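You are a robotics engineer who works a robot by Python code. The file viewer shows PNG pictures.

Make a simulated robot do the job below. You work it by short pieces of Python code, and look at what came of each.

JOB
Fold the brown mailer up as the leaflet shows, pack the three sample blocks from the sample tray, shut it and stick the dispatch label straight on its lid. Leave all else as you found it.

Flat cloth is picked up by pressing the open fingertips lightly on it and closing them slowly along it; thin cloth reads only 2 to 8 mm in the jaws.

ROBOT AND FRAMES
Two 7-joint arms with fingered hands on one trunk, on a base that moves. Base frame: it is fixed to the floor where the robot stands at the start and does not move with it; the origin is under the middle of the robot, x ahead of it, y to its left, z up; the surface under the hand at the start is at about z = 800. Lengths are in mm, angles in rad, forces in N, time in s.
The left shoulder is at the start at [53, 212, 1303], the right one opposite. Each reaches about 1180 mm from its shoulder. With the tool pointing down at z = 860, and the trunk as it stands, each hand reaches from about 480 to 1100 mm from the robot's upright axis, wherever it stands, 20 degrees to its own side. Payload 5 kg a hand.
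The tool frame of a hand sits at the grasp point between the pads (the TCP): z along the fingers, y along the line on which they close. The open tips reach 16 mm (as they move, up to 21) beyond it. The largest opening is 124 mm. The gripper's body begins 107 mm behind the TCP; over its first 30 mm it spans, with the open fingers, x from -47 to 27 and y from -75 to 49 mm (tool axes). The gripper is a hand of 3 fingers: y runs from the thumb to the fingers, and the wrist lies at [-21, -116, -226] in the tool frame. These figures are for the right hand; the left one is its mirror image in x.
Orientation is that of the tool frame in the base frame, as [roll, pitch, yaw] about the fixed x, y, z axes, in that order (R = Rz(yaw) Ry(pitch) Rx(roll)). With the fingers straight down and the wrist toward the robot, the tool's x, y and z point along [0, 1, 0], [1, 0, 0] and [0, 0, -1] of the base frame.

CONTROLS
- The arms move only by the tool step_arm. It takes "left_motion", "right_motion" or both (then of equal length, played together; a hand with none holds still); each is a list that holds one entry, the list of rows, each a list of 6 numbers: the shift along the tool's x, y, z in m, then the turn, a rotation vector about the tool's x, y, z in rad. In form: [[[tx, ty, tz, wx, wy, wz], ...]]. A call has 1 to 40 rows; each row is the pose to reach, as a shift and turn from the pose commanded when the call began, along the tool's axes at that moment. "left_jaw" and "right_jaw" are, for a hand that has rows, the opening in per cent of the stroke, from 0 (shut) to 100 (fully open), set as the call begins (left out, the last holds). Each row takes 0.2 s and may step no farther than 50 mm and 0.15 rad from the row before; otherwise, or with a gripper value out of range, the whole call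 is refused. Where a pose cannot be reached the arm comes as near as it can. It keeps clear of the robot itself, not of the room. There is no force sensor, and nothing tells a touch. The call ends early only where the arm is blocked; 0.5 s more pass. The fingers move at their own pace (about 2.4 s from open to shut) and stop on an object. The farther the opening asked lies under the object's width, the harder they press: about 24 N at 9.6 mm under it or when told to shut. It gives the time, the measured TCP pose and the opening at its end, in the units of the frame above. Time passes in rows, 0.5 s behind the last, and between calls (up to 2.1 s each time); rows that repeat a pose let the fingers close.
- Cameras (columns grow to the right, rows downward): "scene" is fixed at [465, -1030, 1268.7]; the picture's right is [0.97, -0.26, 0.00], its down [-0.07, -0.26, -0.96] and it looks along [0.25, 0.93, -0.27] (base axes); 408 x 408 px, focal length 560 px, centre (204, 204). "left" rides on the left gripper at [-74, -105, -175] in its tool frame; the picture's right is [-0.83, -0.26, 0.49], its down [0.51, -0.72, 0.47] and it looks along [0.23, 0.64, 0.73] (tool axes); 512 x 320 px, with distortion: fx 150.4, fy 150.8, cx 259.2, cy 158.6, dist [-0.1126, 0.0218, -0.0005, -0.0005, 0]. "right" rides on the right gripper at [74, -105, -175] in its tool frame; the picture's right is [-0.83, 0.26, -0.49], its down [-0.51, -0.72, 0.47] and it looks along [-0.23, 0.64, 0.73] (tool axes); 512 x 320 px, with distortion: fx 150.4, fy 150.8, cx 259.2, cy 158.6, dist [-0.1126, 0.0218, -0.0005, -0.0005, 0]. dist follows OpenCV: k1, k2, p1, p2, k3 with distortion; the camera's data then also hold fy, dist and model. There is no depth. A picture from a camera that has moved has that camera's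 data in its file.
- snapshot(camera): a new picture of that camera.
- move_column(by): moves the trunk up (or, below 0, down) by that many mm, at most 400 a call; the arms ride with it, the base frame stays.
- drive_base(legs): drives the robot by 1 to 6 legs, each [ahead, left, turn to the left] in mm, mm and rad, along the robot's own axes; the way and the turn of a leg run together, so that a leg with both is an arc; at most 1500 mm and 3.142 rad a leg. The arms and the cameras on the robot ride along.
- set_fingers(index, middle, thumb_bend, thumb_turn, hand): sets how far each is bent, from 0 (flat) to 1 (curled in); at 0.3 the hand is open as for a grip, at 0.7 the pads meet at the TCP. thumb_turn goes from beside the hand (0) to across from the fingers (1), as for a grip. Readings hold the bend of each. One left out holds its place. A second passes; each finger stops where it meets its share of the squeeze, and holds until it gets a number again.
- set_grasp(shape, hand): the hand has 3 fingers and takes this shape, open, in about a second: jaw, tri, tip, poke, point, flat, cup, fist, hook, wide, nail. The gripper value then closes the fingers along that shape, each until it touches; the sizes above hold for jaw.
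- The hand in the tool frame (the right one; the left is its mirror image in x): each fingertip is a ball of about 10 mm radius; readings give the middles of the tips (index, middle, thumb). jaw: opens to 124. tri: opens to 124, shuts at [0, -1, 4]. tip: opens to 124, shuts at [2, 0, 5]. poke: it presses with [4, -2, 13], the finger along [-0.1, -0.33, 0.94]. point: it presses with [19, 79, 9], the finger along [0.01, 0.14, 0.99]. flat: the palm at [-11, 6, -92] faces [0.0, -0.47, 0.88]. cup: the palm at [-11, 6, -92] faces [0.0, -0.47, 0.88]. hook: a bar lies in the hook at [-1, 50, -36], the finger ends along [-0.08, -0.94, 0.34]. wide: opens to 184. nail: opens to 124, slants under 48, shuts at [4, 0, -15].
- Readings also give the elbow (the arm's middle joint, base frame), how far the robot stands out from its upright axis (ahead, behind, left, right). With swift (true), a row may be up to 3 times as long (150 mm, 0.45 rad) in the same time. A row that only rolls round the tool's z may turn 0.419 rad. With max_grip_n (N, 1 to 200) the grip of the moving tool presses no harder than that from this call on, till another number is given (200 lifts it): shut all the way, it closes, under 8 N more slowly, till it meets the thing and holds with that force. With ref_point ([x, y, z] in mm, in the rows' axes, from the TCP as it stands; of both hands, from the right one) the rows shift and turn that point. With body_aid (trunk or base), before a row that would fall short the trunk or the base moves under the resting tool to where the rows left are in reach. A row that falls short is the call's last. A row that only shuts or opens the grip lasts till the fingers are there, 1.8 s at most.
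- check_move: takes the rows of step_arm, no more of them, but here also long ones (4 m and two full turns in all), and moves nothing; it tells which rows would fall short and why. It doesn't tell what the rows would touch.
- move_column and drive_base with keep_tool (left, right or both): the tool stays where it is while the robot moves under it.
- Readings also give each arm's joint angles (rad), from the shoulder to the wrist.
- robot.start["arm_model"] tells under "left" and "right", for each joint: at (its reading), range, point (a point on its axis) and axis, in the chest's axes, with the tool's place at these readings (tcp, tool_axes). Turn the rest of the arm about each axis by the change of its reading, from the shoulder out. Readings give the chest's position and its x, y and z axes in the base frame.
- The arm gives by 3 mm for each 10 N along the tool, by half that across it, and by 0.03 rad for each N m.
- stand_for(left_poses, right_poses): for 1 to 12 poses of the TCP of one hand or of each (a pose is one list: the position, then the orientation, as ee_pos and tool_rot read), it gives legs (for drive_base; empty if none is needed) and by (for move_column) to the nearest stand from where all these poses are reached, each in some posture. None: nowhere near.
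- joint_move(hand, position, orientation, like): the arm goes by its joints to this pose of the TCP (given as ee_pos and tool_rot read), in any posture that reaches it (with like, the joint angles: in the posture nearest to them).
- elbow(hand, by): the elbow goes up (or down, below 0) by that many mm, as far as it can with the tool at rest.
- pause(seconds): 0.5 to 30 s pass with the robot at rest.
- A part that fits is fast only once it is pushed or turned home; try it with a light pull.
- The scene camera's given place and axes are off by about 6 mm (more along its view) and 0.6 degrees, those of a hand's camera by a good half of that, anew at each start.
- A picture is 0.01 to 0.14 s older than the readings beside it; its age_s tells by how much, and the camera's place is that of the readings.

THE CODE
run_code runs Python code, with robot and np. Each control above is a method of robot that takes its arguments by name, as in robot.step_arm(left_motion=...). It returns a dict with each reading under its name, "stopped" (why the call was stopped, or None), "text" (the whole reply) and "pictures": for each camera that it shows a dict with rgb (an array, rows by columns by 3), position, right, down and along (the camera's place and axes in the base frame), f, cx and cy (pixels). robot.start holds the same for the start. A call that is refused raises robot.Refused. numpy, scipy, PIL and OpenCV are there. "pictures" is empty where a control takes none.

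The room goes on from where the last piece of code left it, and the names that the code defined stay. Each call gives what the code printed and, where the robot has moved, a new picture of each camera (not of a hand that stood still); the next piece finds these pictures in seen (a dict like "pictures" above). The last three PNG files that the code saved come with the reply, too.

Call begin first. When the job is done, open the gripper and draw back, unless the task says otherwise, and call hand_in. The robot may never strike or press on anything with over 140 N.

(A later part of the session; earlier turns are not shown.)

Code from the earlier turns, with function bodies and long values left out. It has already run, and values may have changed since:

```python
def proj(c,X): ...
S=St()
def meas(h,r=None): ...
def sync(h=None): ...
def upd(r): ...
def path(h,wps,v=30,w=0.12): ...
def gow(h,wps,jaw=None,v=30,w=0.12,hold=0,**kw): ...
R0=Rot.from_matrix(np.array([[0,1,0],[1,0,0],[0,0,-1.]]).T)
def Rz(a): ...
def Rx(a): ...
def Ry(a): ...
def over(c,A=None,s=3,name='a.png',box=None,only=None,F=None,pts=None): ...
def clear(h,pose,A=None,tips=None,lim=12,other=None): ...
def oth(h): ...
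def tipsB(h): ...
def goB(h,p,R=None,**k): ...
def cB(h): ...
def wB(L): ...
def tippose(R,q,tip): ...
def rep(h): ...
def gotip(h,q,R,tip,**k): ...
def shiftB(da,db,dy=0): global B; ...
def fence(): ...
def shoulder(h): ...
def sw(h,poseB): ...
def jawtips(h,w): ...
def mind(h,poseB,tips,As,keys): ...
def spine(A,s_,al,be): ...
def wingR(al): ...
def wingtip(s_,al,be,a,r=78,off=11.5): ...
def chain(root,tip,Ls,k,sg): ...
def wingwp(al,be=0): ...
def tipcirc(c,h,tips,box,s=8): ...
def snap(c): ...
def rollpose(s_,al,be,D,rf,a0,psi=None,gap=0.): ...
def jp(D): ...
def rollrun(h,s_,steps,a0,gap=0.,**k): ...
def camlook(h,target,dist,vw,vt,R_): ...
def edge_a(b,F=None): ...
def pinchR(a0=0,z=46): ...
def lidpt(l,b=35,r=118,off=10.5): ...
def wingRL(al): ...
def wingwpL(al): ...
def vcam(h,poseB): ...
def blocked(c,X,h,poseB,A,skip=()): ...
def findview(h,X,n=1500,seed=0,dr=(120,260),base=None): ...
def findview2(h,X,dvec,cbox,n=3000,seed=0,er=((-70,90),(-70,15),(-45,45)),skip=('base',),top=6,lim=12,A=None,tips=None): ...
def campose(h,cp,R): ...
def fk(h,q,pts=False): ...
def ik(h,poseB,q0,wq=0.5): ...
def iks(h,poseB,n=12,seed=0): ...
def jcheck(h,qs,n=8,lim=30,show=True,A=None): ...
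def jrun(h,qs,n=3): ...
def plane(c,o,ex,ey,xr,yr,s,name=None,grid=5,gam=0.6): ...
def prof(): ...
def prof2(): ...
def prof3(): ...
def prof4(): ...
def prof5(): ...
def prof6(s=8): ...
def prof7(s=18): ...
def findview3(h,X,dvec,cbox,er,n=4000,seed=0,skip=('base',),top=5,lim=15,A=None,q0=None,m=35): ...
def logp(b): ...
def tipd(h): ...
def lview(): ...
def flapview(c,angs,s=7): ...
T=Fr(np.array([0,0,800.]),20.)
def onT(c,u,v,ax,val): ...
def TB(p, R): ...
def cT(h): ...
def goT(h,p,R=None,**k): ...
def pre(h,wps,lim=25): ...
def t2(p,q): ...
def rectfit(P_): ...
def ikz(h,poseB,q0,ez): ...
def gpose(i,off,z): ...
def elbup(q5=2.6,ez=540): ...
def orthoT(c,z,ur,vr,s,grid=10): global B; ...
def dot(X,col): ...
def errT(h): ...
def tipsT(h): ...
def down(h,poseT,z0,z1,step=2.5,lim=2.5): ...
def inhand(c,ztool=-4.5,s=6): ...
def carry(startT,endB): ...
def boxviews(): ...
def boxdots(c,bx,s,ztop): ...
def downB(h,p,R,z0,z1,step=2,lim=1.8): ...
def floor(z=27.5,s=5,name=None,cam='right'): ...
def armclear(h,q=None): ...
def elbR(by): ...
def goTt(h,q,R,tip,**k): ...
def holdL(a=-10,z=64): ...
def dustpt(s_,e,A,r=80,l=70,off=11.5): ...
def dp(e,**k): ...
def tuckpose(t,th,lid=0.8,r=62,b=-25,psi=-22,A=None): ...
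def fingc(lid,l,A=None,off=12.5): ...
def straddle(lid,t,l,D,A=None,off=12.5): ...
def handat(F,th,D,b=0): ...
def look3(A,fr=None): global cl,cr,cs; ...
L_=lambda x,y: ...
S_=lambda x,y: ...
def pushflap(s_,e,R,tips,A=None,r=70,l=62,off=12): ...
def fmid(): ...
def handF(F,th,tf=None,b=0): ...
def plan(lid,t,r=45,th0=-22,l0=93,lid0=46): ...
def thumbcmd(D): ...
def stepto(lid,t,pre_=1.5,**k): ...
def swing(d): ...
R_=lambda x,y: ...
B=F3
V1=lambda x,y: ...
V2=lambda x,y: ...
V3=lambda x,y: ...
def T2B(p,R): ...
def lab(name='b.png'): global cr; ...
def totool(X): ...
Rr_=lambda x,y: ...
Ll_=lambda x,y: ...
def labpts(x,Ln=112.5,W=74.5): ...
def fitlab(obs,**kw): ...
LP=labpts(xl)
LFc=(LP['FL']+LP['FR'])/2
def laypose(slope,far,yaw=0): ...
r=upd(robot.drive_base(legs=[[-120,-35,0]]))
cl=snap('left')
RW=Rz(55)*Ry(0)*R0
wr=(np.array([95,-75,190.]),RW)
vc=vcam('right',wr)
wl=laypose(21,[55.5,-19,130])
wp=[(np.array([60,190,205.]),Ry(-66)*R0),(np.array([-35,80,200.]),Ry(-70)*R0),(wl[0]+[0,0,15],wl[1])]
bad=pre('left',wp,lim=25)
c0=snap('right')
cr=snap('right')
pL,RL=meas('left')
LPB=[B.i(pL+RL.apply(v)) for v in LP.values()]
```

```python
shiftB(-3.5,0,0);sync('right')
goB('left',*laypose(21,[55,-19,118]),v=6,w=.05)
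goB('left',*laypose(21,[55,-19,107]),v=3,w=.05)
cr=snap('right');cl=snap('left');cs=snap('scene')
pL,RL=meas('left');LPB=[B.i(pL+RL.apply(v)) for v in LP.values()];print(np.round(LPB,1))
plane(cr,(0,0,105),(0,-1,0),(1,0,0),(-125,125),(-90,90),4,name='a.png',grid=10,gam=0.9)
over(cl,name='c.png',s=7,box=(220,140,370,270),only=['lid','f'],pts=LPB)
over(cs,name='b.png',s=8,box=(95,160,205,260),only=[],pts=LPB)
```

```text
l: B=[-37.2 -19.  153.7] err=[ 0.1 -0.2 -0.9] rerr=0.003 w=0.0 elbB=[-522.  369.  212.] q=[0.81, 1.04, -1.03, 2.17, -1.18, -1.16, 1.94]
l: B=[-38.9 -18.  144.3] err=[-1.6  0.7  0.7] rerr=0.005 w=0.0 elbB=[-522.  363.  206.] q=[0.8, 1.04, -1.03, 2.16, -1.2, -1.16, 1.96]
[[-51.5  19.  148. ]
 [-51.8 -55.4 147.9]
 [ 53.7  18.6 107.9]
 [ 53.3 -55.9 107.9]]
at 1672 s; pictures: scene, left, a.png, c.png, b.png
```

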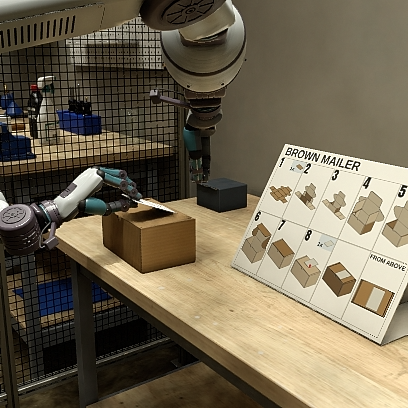

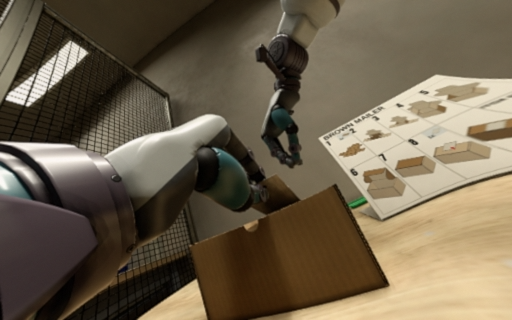

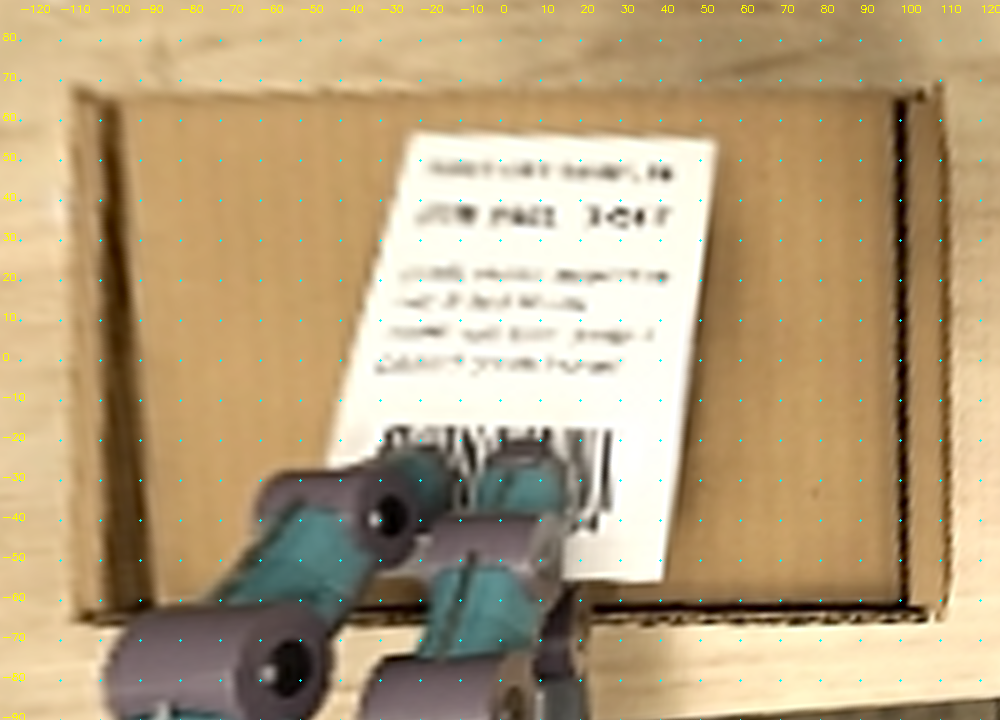

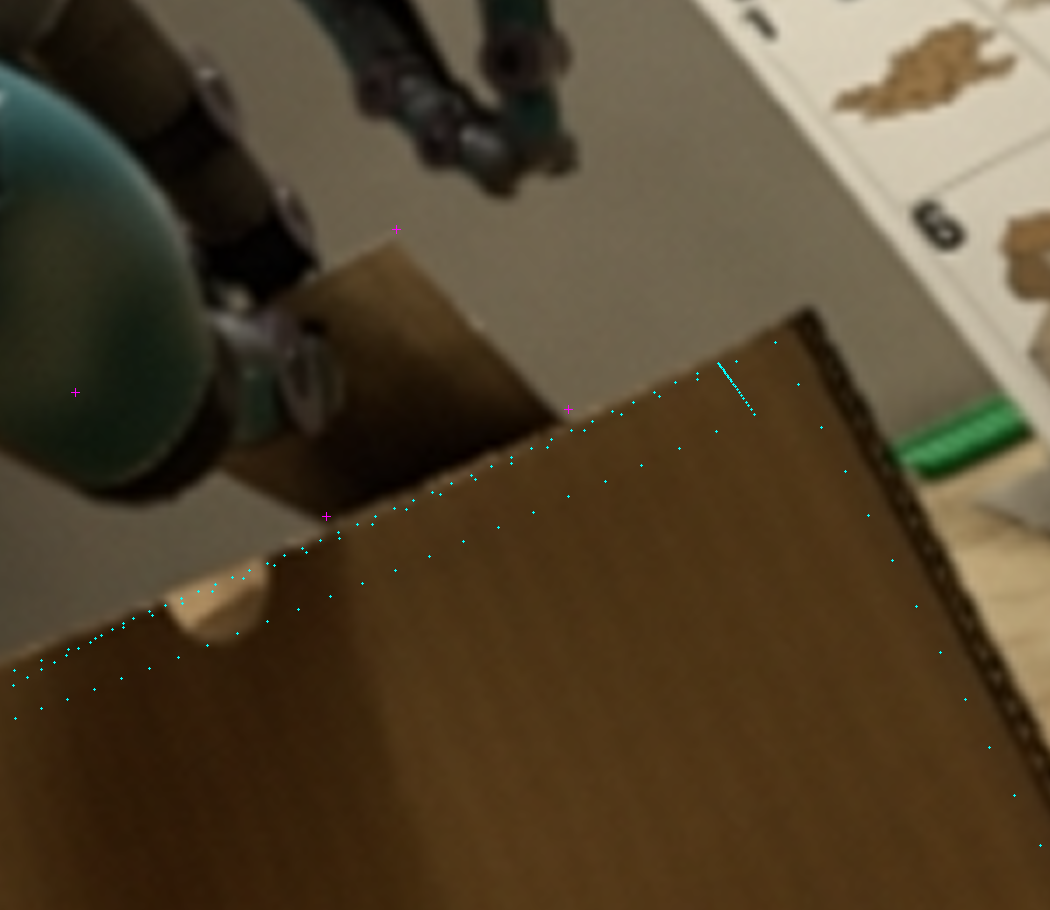

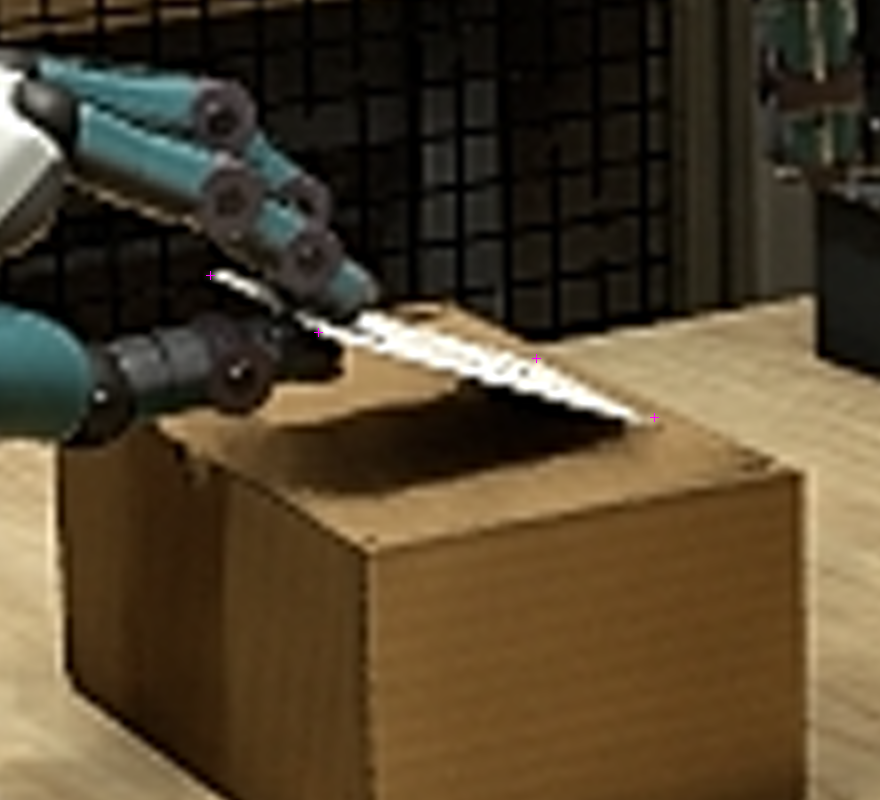

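```python
goB('left',*laypose(21,[55,-21.5,106.5],yaw=1.3),v=2,w=.02)
cr=snap('right')
pL,RL=meas('left');LPB=[B.i(pL+RL.apply(v)) for v in LP.values()];print(np.round(LPB,1))
plane(cr,(0,0,105),(0,-1,0),(1,0,0),(-125,125),(-90,90),4,name='a.png',grid=10,gam=0.9)
print(S.last['right_fingertips'])
ti=np.array(S.last['right_fingertips'][0],float)
RWp=Rz(62)*Ry(0)*Rx(0)*R0
w_=tippose(RWp,[44,-21,114],ti)
q,e=ik('right',w_,np.array(S.last['right_joint angles']));print(q.round(2),e,sw('right',w_),clear('right',B.pose(*w_),lim=60,other=oth('right')))
```

```text
l: B=[-37.9 -23.4 143.3] err=[-0.7 -0.   0.2] rerr=0.004 w=0.0 elbB=[-520.  357.  200.] q=[0.81, 1.02, -1.04, 2.16, -1.19, -1.19, 1.92]
[[-51.7  13.3 147. ]
 [-49.7 -61.2 147. ]
 [ 53.4  16.1 106.8]
 [ 55.3 -58.4 106.8]]
[[9.1, 5.0, 3.7], [-14.7, 1.1, 2.2], [0.5, -6.1, 0.5]]
[ 2.22  0.11 -2.11  1.39  1.83 -0.47  0.08] 0.00032697990709630505 752 {'k': (2, 'middle'), 'kr': (53, 'thumb'), 'lid': (2, 'index'), 'dr': (46, 'thumb'), 'sr': (54, 'thumb'), 'pr': (48, 'thumb'), 'ir': (48, 'thumb'), 'other': (44, 'thumb')}
at 1673 s; pictures: scene, left, a.png
```

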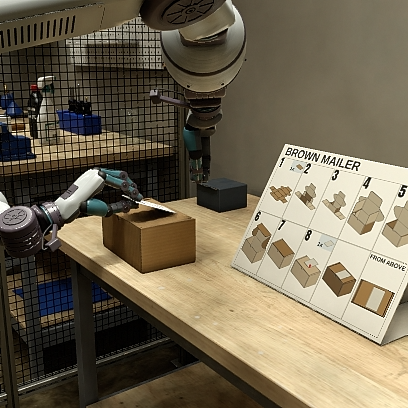

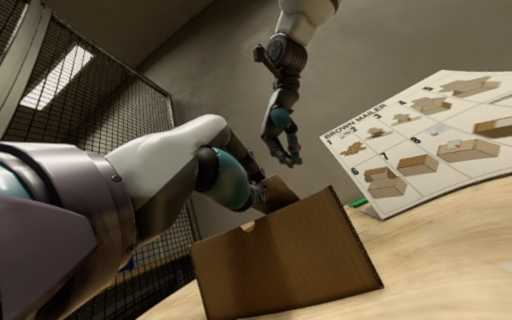

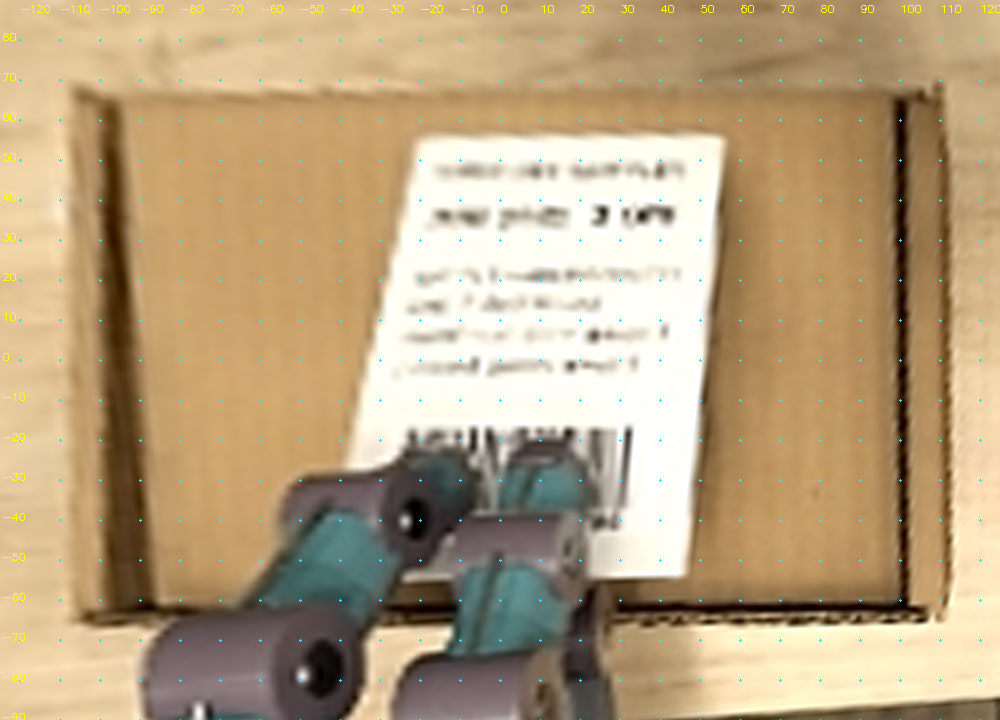

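```python
goB('left',*laypose(21,[55,-21.8,104.5],yaw=0.9),v=1,w=.02)
goB('left',*laypose(20.5,[55,-21.8,102],yaw=0.9),v=1,w=.02)
cr=snap('right');cs=snap('scene')
plane(cr,(0,0,103),(0,-1,0),(1,0,0),(-125,125),(-90,90),4,name='a.png',grid=10,gam=0.9)
over(cs,name='b.png',s=8,box=(95,160,205,260),only=[])
RWp=Rz(62)*R0*Ry(-4)
print(RWp.apply([1,0,0]).round(2))
wp=[tippose(RWp,[50,-25,160],ti),tippose(RWp,[43,-20,128],ti)]
bad=pre('right',wp,lim=12)
```

```text
l: B=[-37.6 -22.4 141.7] err=[-0.4  0.7  0.6] rerr=0.003 w=0.0 elbB=[-519.  357.  201.] q=[0.81, 1.02, -1.05, 2.15, -1.19, -1.18, 1.93]
l: B=[-38.8 -22.8 137.7] err=[-1.2  0.2 -0.1] rerr=0.005 w=0.0 elbB=[-521.  359.  199.] q=[0.81, 1.01, -1.05, 2.14, -1.21, -1.19, 1.95]
[-0.88  0.47 -0.07]
   [ 2.31  0.11 -2.12  1.43  1.79 -0.48  0.15] 0.0 740 {'leaflet': 245, 'box': 240, 'table': 342}
   [ 2.29  0.08 -2.16  1.44  1.74 -0.43  0.2 ] 0.0 740 {'leaflet': 236, 'box': 208, 'table': 310}
at 1675 s; pictures: scene, left, a.png, b.png
```

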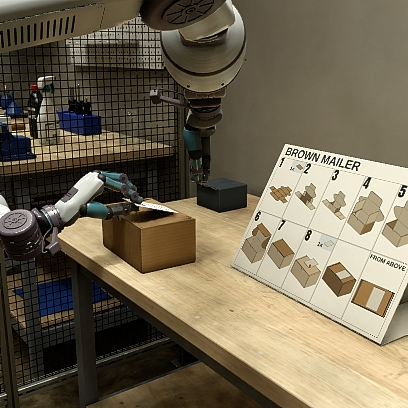

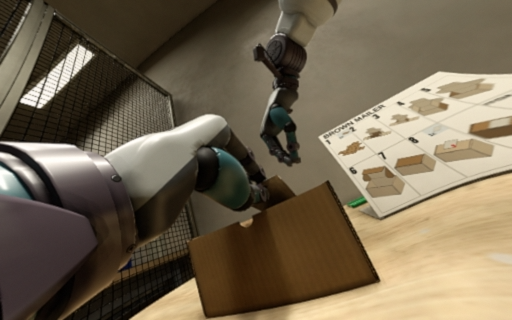

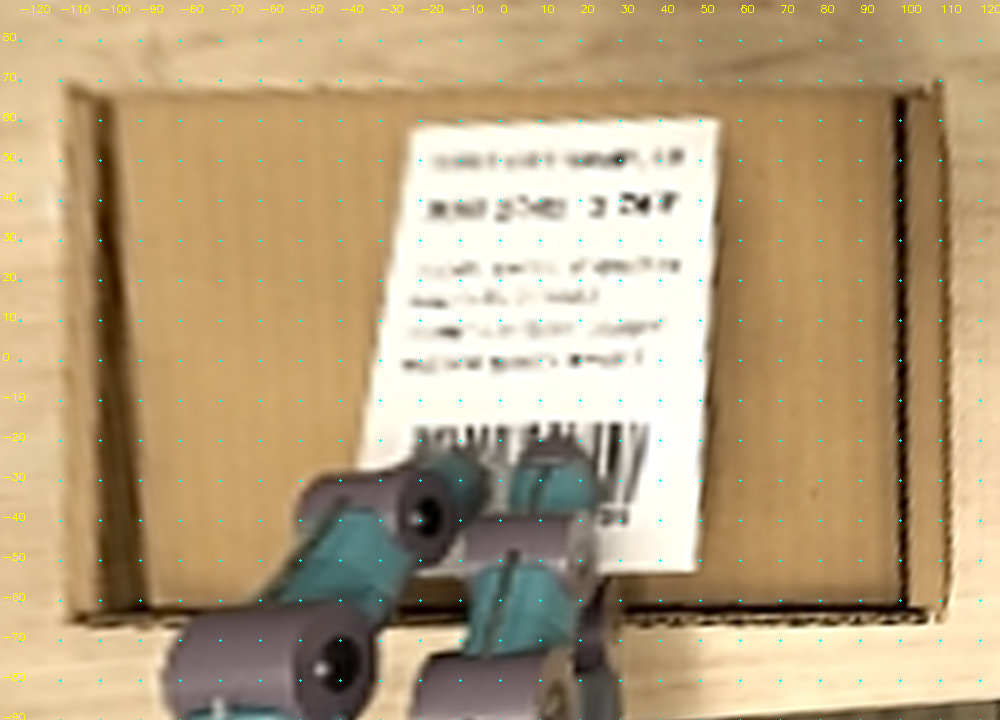

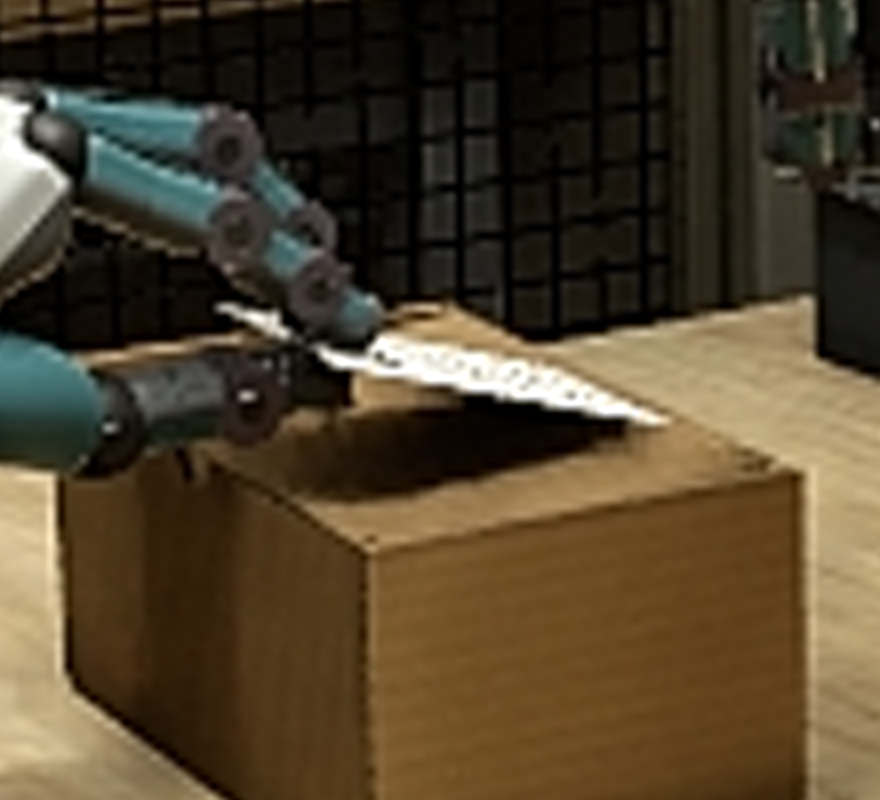

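```python
goB('left',*laypose(20.5,[54,-21.8,108],yaw=0.9),v=1.5,w=.02,quiet=True)
cr=snap('right');plane(cr,(0,0,105),(0,-1,0),(1,0,0),(-125,125),(-90,90),4,name='c.png',grid=10,gam=0.9)
goB('left',*laypose(20.5,[52.5,-22.5,108],yaw=0),v=1,w=.02,quiet=True)
goB('left',*laypose(20.5,[52.5,-22.5,104],yaw=0),v=1,w=.02)
cr=snap('right');cs=snap('scene')
plane(cr,(0,0,103),(0,-1,0),(1,0,0),(-125,125),(-90,90),4,name='a.png',grid=10,gam=0.9)
over(cs,name='b.png',s=8,box=(95,160,205,260),only=[])
```

```text
l: B=[-40.2 -20.5 140.4] err=[-0.1  1.7  0.6] rerr=0.004 w=0.0 elbB=[-524.  360.  202.] q=[0.8, 1.02, -1.04, 2.15, -1.22, -1.17, 1.96]
at 1678 s; pictures: scene, c.png, a.png, b.png
```

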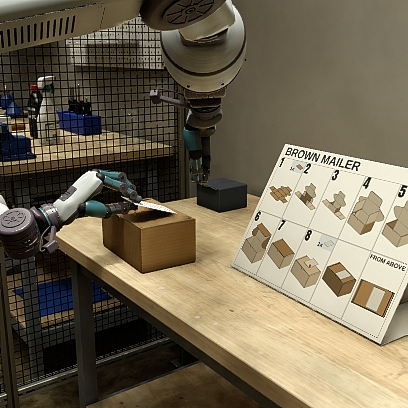

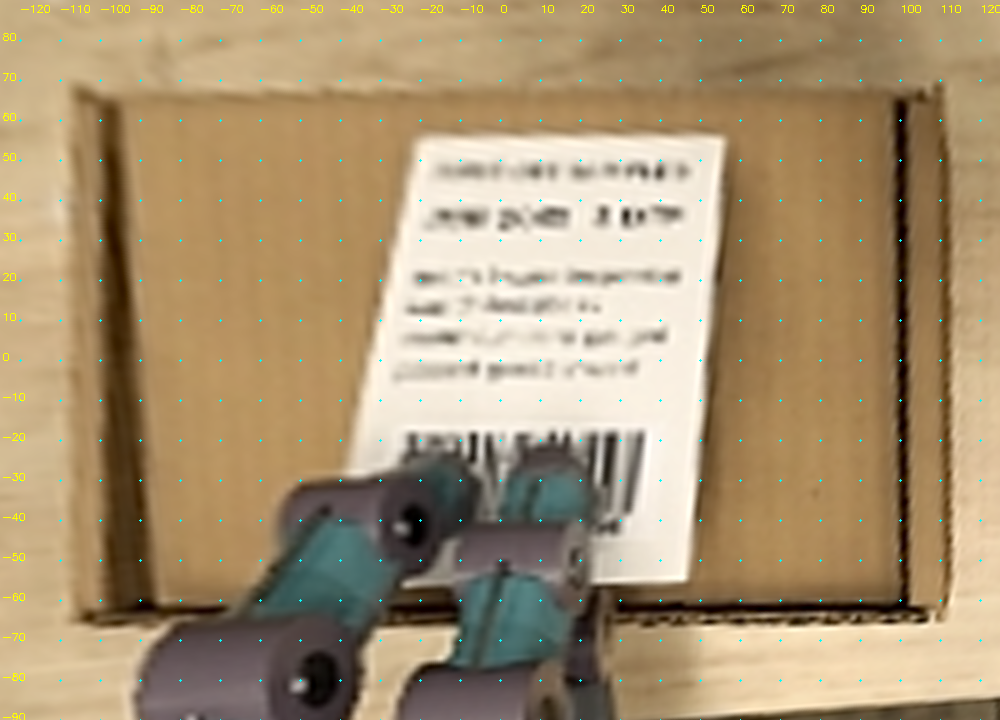

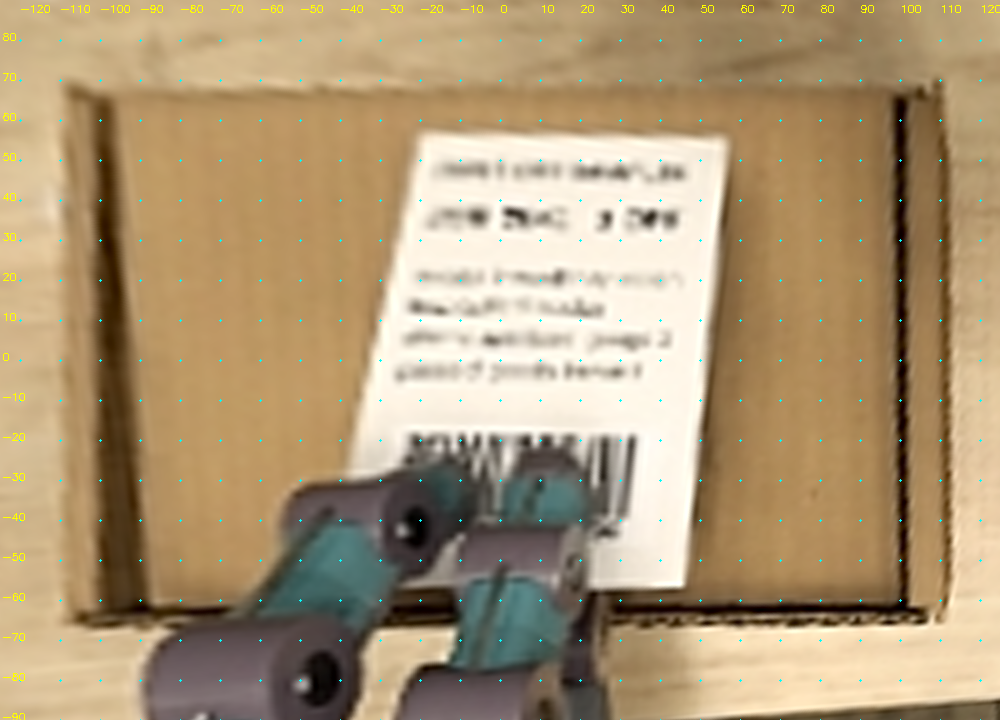

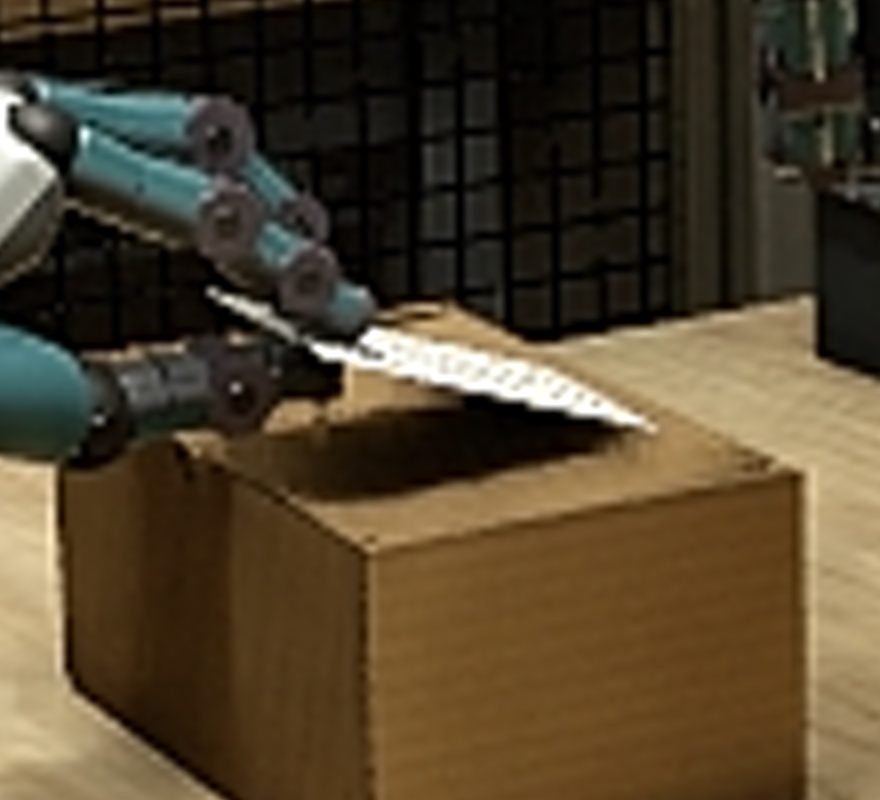

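```python
goB('left',*laypose(20.5,[52.7,-22.5,104],yaw=0.6),v=1,w=.02)
cr=snap('right');plane(cr,(0,0,103),(0,-1,0),(1,0,0),(-125,125),(-90,90),4,name='c.png',grid=10,gam=0.9)
wp=[tippose(RWp,[52,-25,160],ti),tippose(RWp,[44,-19,126],ti)]
bad=pre('right',wp,lim=8)
assert not bad
gow('right',wB(wp),v=10,w=.05)
for z in (121,118,116,114,112,110):
    gotip('right',[44,-19,z],RWp,ti,v=1.5,quiet=True)
    e_=B.R.inv().apply(meas('right')[0]-S.cmd['right'][0]);print(z,e_.round(1),tipsB('right')[:2].round(1).tolist())
    if e_[2]>2.8: break
cs=snap('scene');over(cs,name='b.png',s=8,box=(95,160,205,260),only=[])
cr=snap('right');plane(cr,(0,0,103),(0,-1,0),(1,0,0),(-125,125),(-90,90),4,name='a.png',grid=10,gam=0.9)
```

```text
l: B=[-39.9 -21.4 141.3] err=[-0.1  1.9  1.5] rerr=0.007 w=0.0 elbB=[-522.  361.  199.] q=[0.8, 1.02, -1.04, 2.15, -1.21, -1.18, 1.95]
   [ 2.3   0.11 -2.12  1.43  1.79 -0.49  0.14] 0.0 742 {'leaflet': 243, 'box': 240, 'table': 342}
   [ 2.28  0.08 -2.16  1.43  1.74 -0.43  0.2 ] 0.0 741 {'leaflet': 235, 'box': 206, 'table': 308}
r: B=[ 48.4 -29.5 131.1] err=[-1.  -2.   0.8] rerr=0.005 w=0.0 elbB=[-193. -499.  522.] q=[2.2, 0.13, -2.04, 1.43, 1.61, -0.53, 0.22]
121 [-1.4 -2.6  0.2] [[42.6, -21.6, 121.2], [61.6, -36.2, 124.3]]
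118 [-1.1 -2.4  2.8] [[43.3, -21.7, 120.6], [61.9, -36.0, 123.8]]
116 [-1.1 -0.8  4.2] [[43.0, -21.4, 121.4], [61.9, -34.4, 123.2]]
at 1683 s; pictures: scene, right, c.png, b.png, a.png
```

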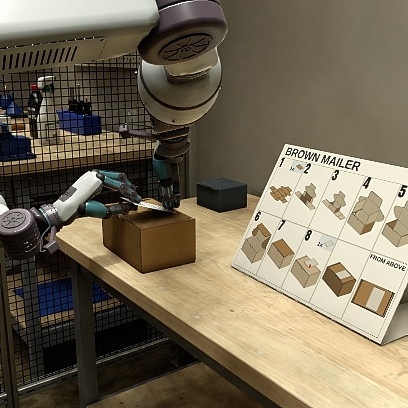

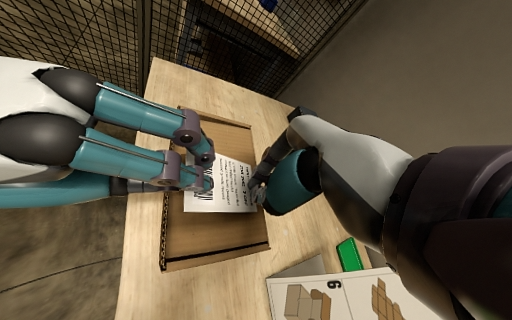

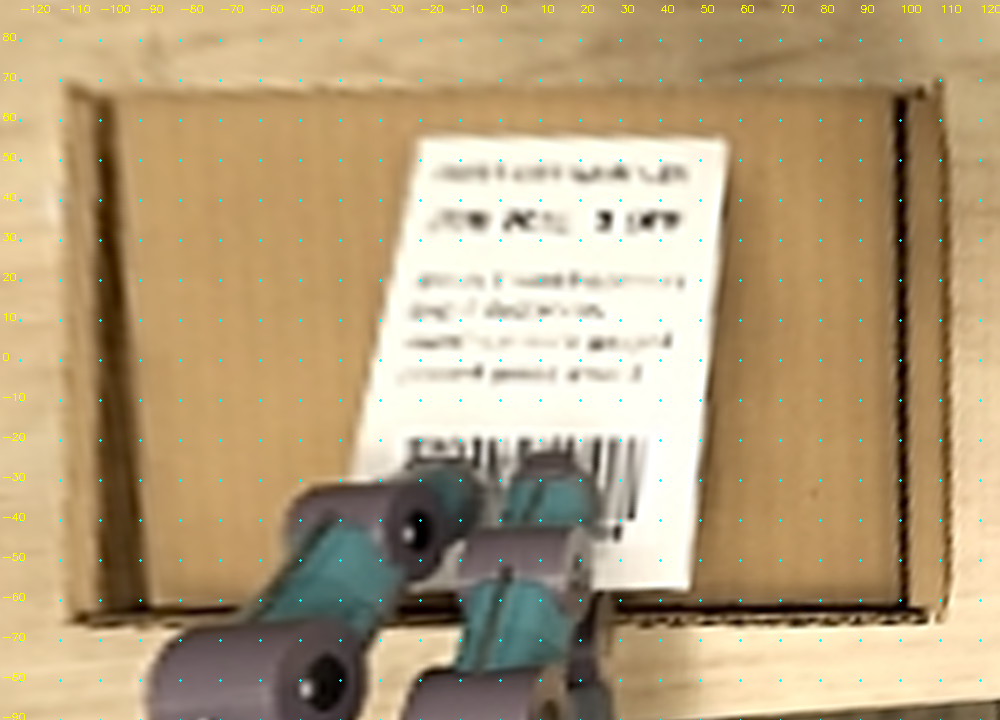

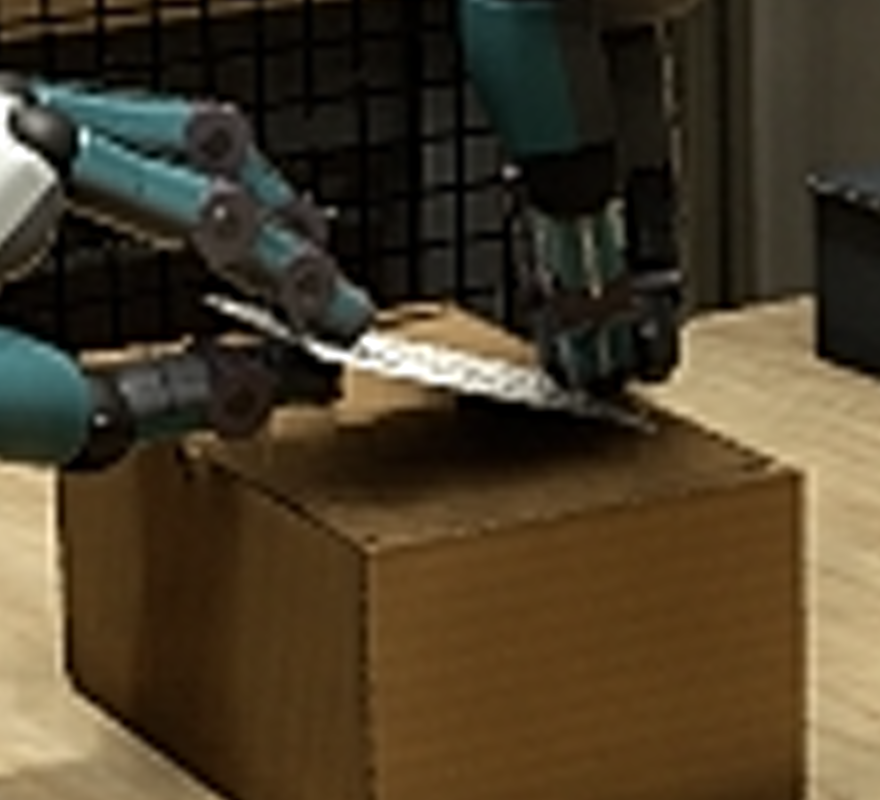

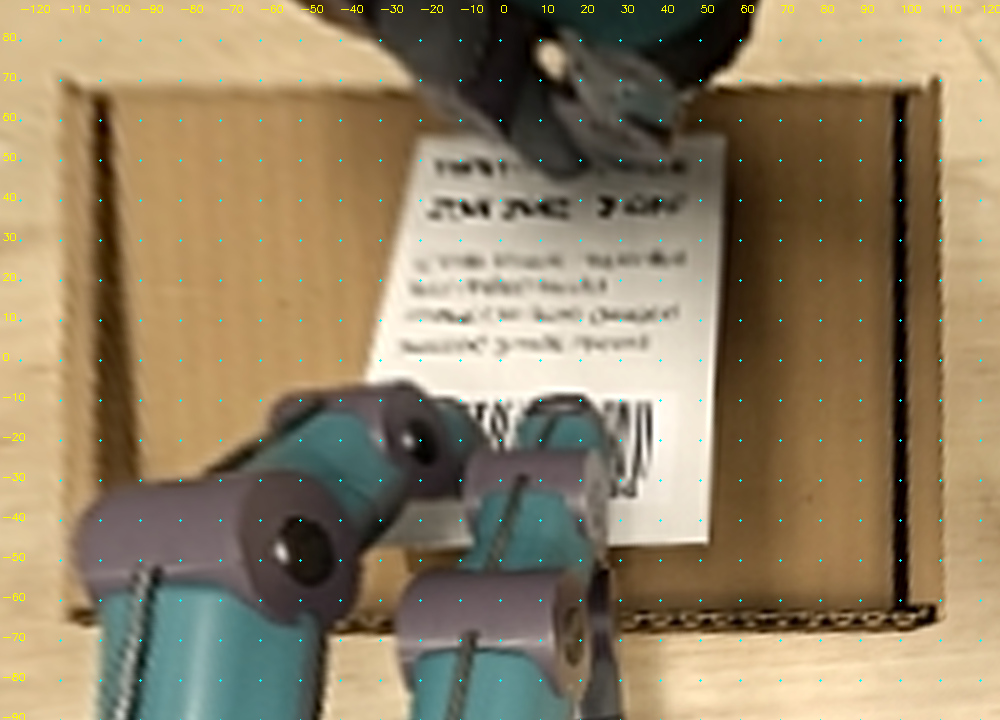

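```python
gotip('right',[44,-19,117],RWp,ti,v=1.5,quiet=True)
upd(robot.set_fingers(index=0.5,middle=0.5,hand='left'));upd(robot.pause(seconds=1.5))
print(S.last['left_fingertips'],tipsB('left').round(1).tolist())
p_,R_c=cB('left')
goB('left',p_+[-10,0,0],R_c,v=1.5)
cs=snap('scene');over(cs,name='c.png',s=8,box=(95,160,205,260),only=[])
goB('left',p_+[-22,0,0],R_c,v=1.5,quiet=True)
goB('left',p_+[-45,0,1],R_c,v=3)
print(rep('right'),tipsB('right')[0].round(1))
cs=snap('scene');over(cs,name='b.png',s=8,box=(95,160,205,260),only=[])
cr=snap('right');plane(cr,(0,0,100),(0,-1,0),(1,0,0),(-125,125),(-90,90),4,name='a.png',grid=10,gam=0.9)
```

```text
[[-9.4, 35.0, 6.9], [17.4, 33.6, 4.2], [0.2, -10.9, 4.1]] [[-22.0, -29.4, 172.5], [-25.3, -2.7, 170.8], [-39.3, -22.0, 129.5]]
l: B=[-50.  -23.6 140.7] err=[-0.1 -0.4  0.9] rerr=0.005 w=34.1 elbB=[-530.  364.  204.] q=[0.79, 1.03, -1.06, 2.16, -1.22, -1.2, 1.96]
l: B=[-85.  -22.  140.2] err=[-0.1  1.3 -0.6] rerr=0.005 w=36.4 elbB=[-544.  372.  209.] q=[0.73, 1.06, -1.06, 2.22, -1.26, -1.24, 1.95]
r: B=[ 49.8 -28.7 121.2] err=[ 0.4 -1.2 -0.1] rerr=0.005 w=0.0 elbB=[-190. -497.  522.] q=[2.18, 0.13, -2.04, 1.42, 1.6, -0.53, 0.22] [ 44.9 -20.7 116.6]
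at 1693 s; pictures: scene, right, left, c.png, b.png, a.png
```

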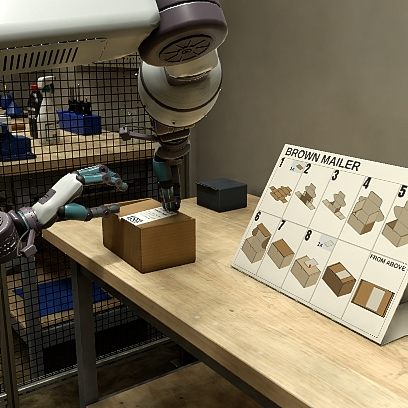

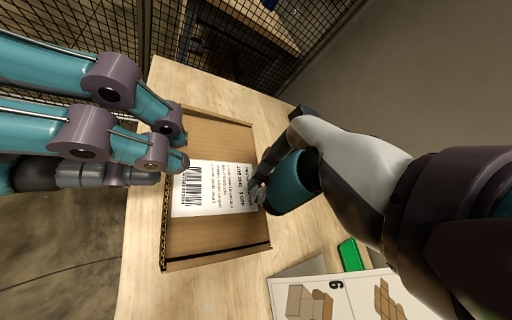

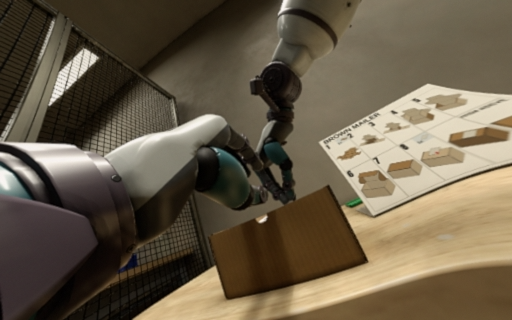

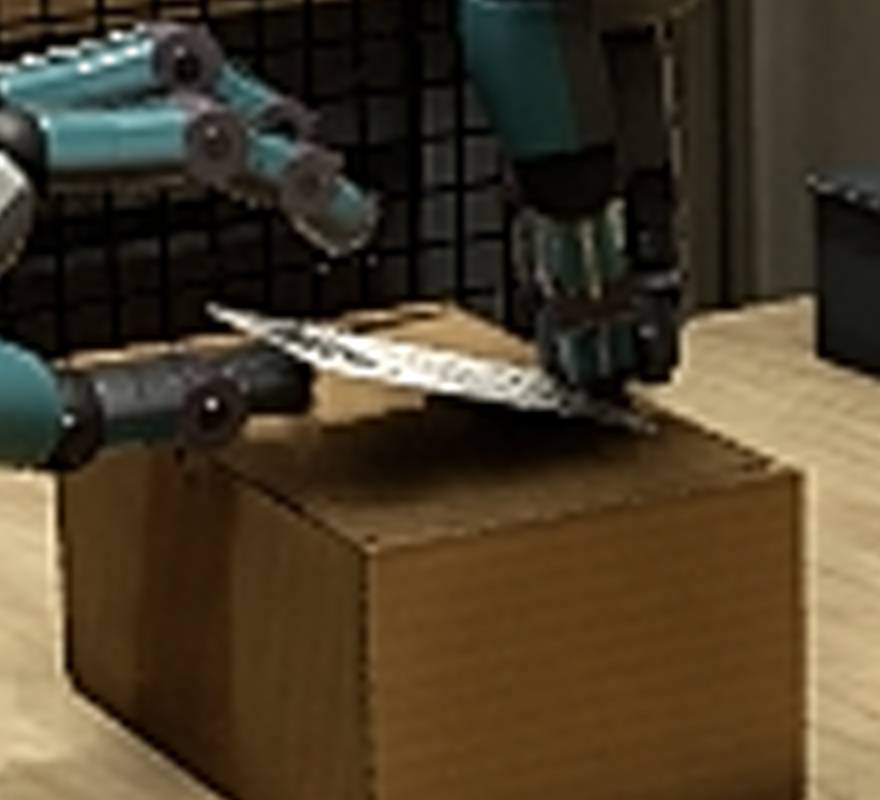

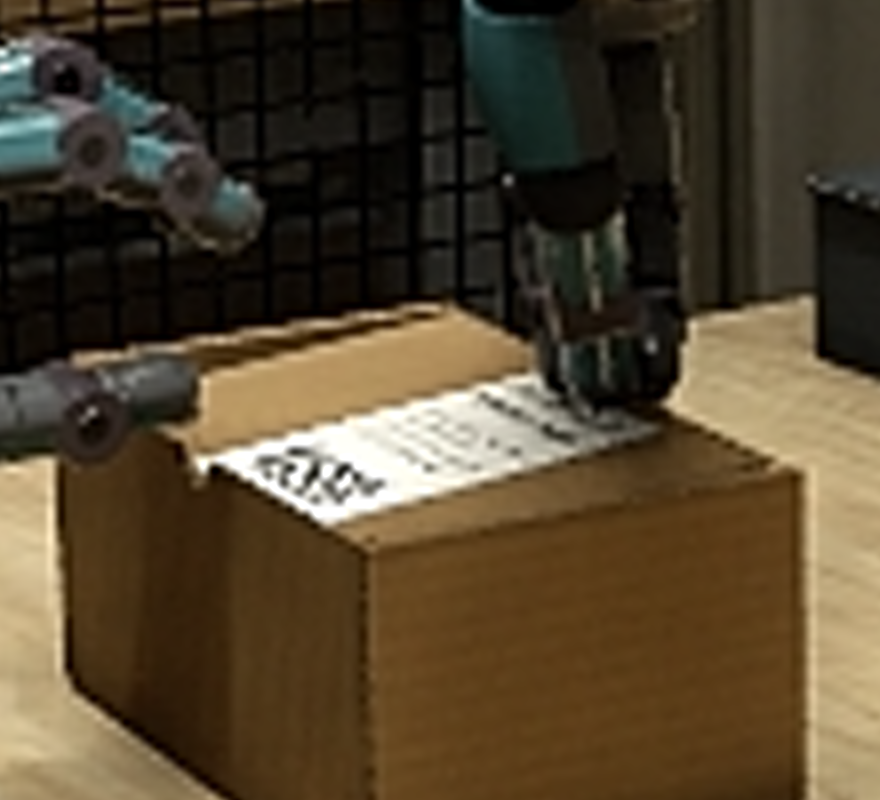

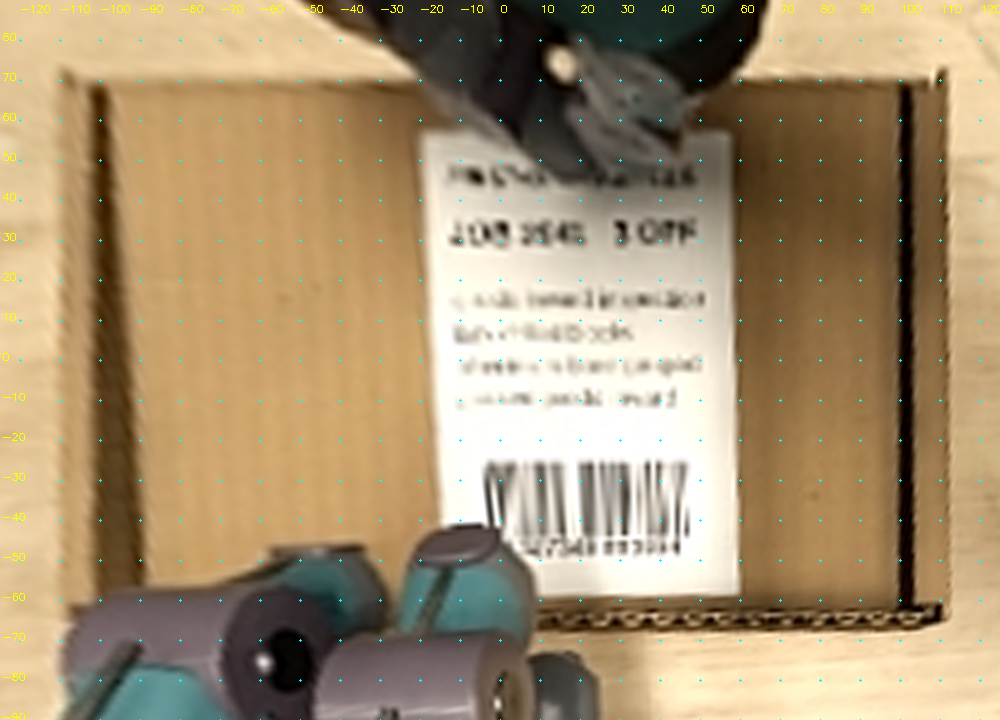

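```python
goB('left',p_+[-70,90,15],R_c,v=12);print(fence())
def lidpic(c,name,sl=3.5,z0=103.5):
    s_=np.radians(sl);ey=np.array([np.cos(s_),0,np.sin(s_)])
    return plane(c,np.array([66,0,z0])-66*ey,(0,-1,0),ey,(-125,125),(-90,90),4,name=name,grid=10,gam=1.0)
cr=snap('right');lidpic(cr,'a.png');print(B.i(cr['position']))
```

```text
l: B=[-109.2   67.8  155.5] err=[0.7 1.1 0.7] rerr=0.005 w=36.4 elbB=[-581.  423.  302.] q=[0.66, 1.29, -1.03, 2.26, -1.27, -1.27, 2.15]
214
[-73.80114649 -82.90471258 291.2       ]
at 1695 s; pictures: scene, left, a.png
```

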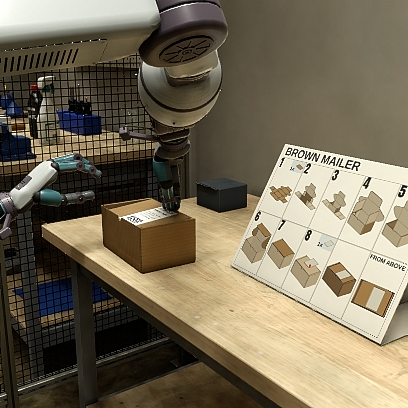

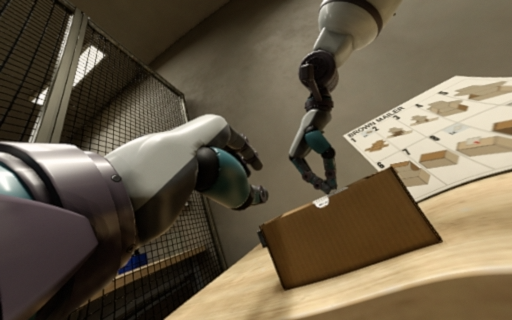

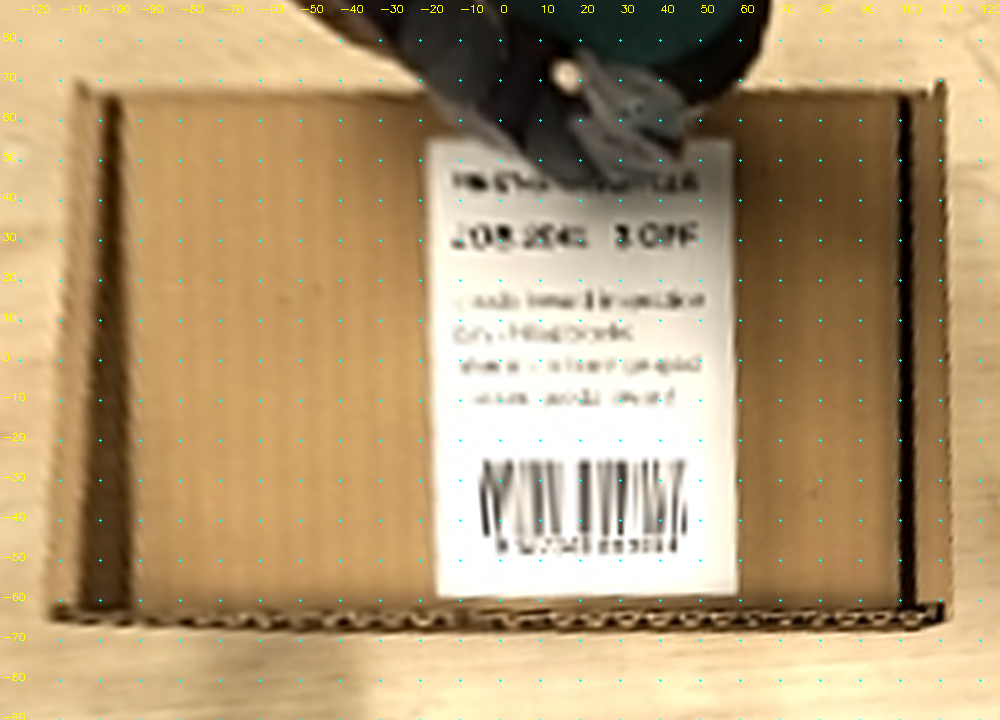

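```python
def zl(a): return 116.2-(45-a)*0.061
def press(a,b,pre_=4.5,first=False):
    if not first:
        gotip('right',[a,b,zl(a)+8],RWp,ti,v=10,quiet=True)
    gow('right',wB([tippose(RWp,[a,b,zl(a)+1],ti),tippose(RWp,[a,b,zl(a)-pre_],ti)]),v=2,hold=6,quiet=True)
    e_=B.R.inv().apply(meas('right')[0]-S.cmd['right'][0]);print(a,b,e_.round(1),tipsB('right')[0].round(1))
    gotip('right',[a,b,zl(a)+8],RWp,ti,v=2.5,quiet=True)
press(44,-19,first=True)
press(0,-19)
press(-42,-19)
cr=snap('right');lidpic(cr,'a.png')
cs=snap('scene');over(cs,name='b.png',s=8,box=(95,160,205,280),only=[])
```

```text
44 -19 [-0.6 -2.2  3.5] [ 43.9 -21.7 115. ]
0 -19 [-0.8 -1.3  2.6] [ -0.3 -20.8 111.4]
-42 -19 [-1.2 -2.   1.2] [-42.7 -21.6 107.3]
at 1710 s; pictures: scene, right, a.png, b.png
```

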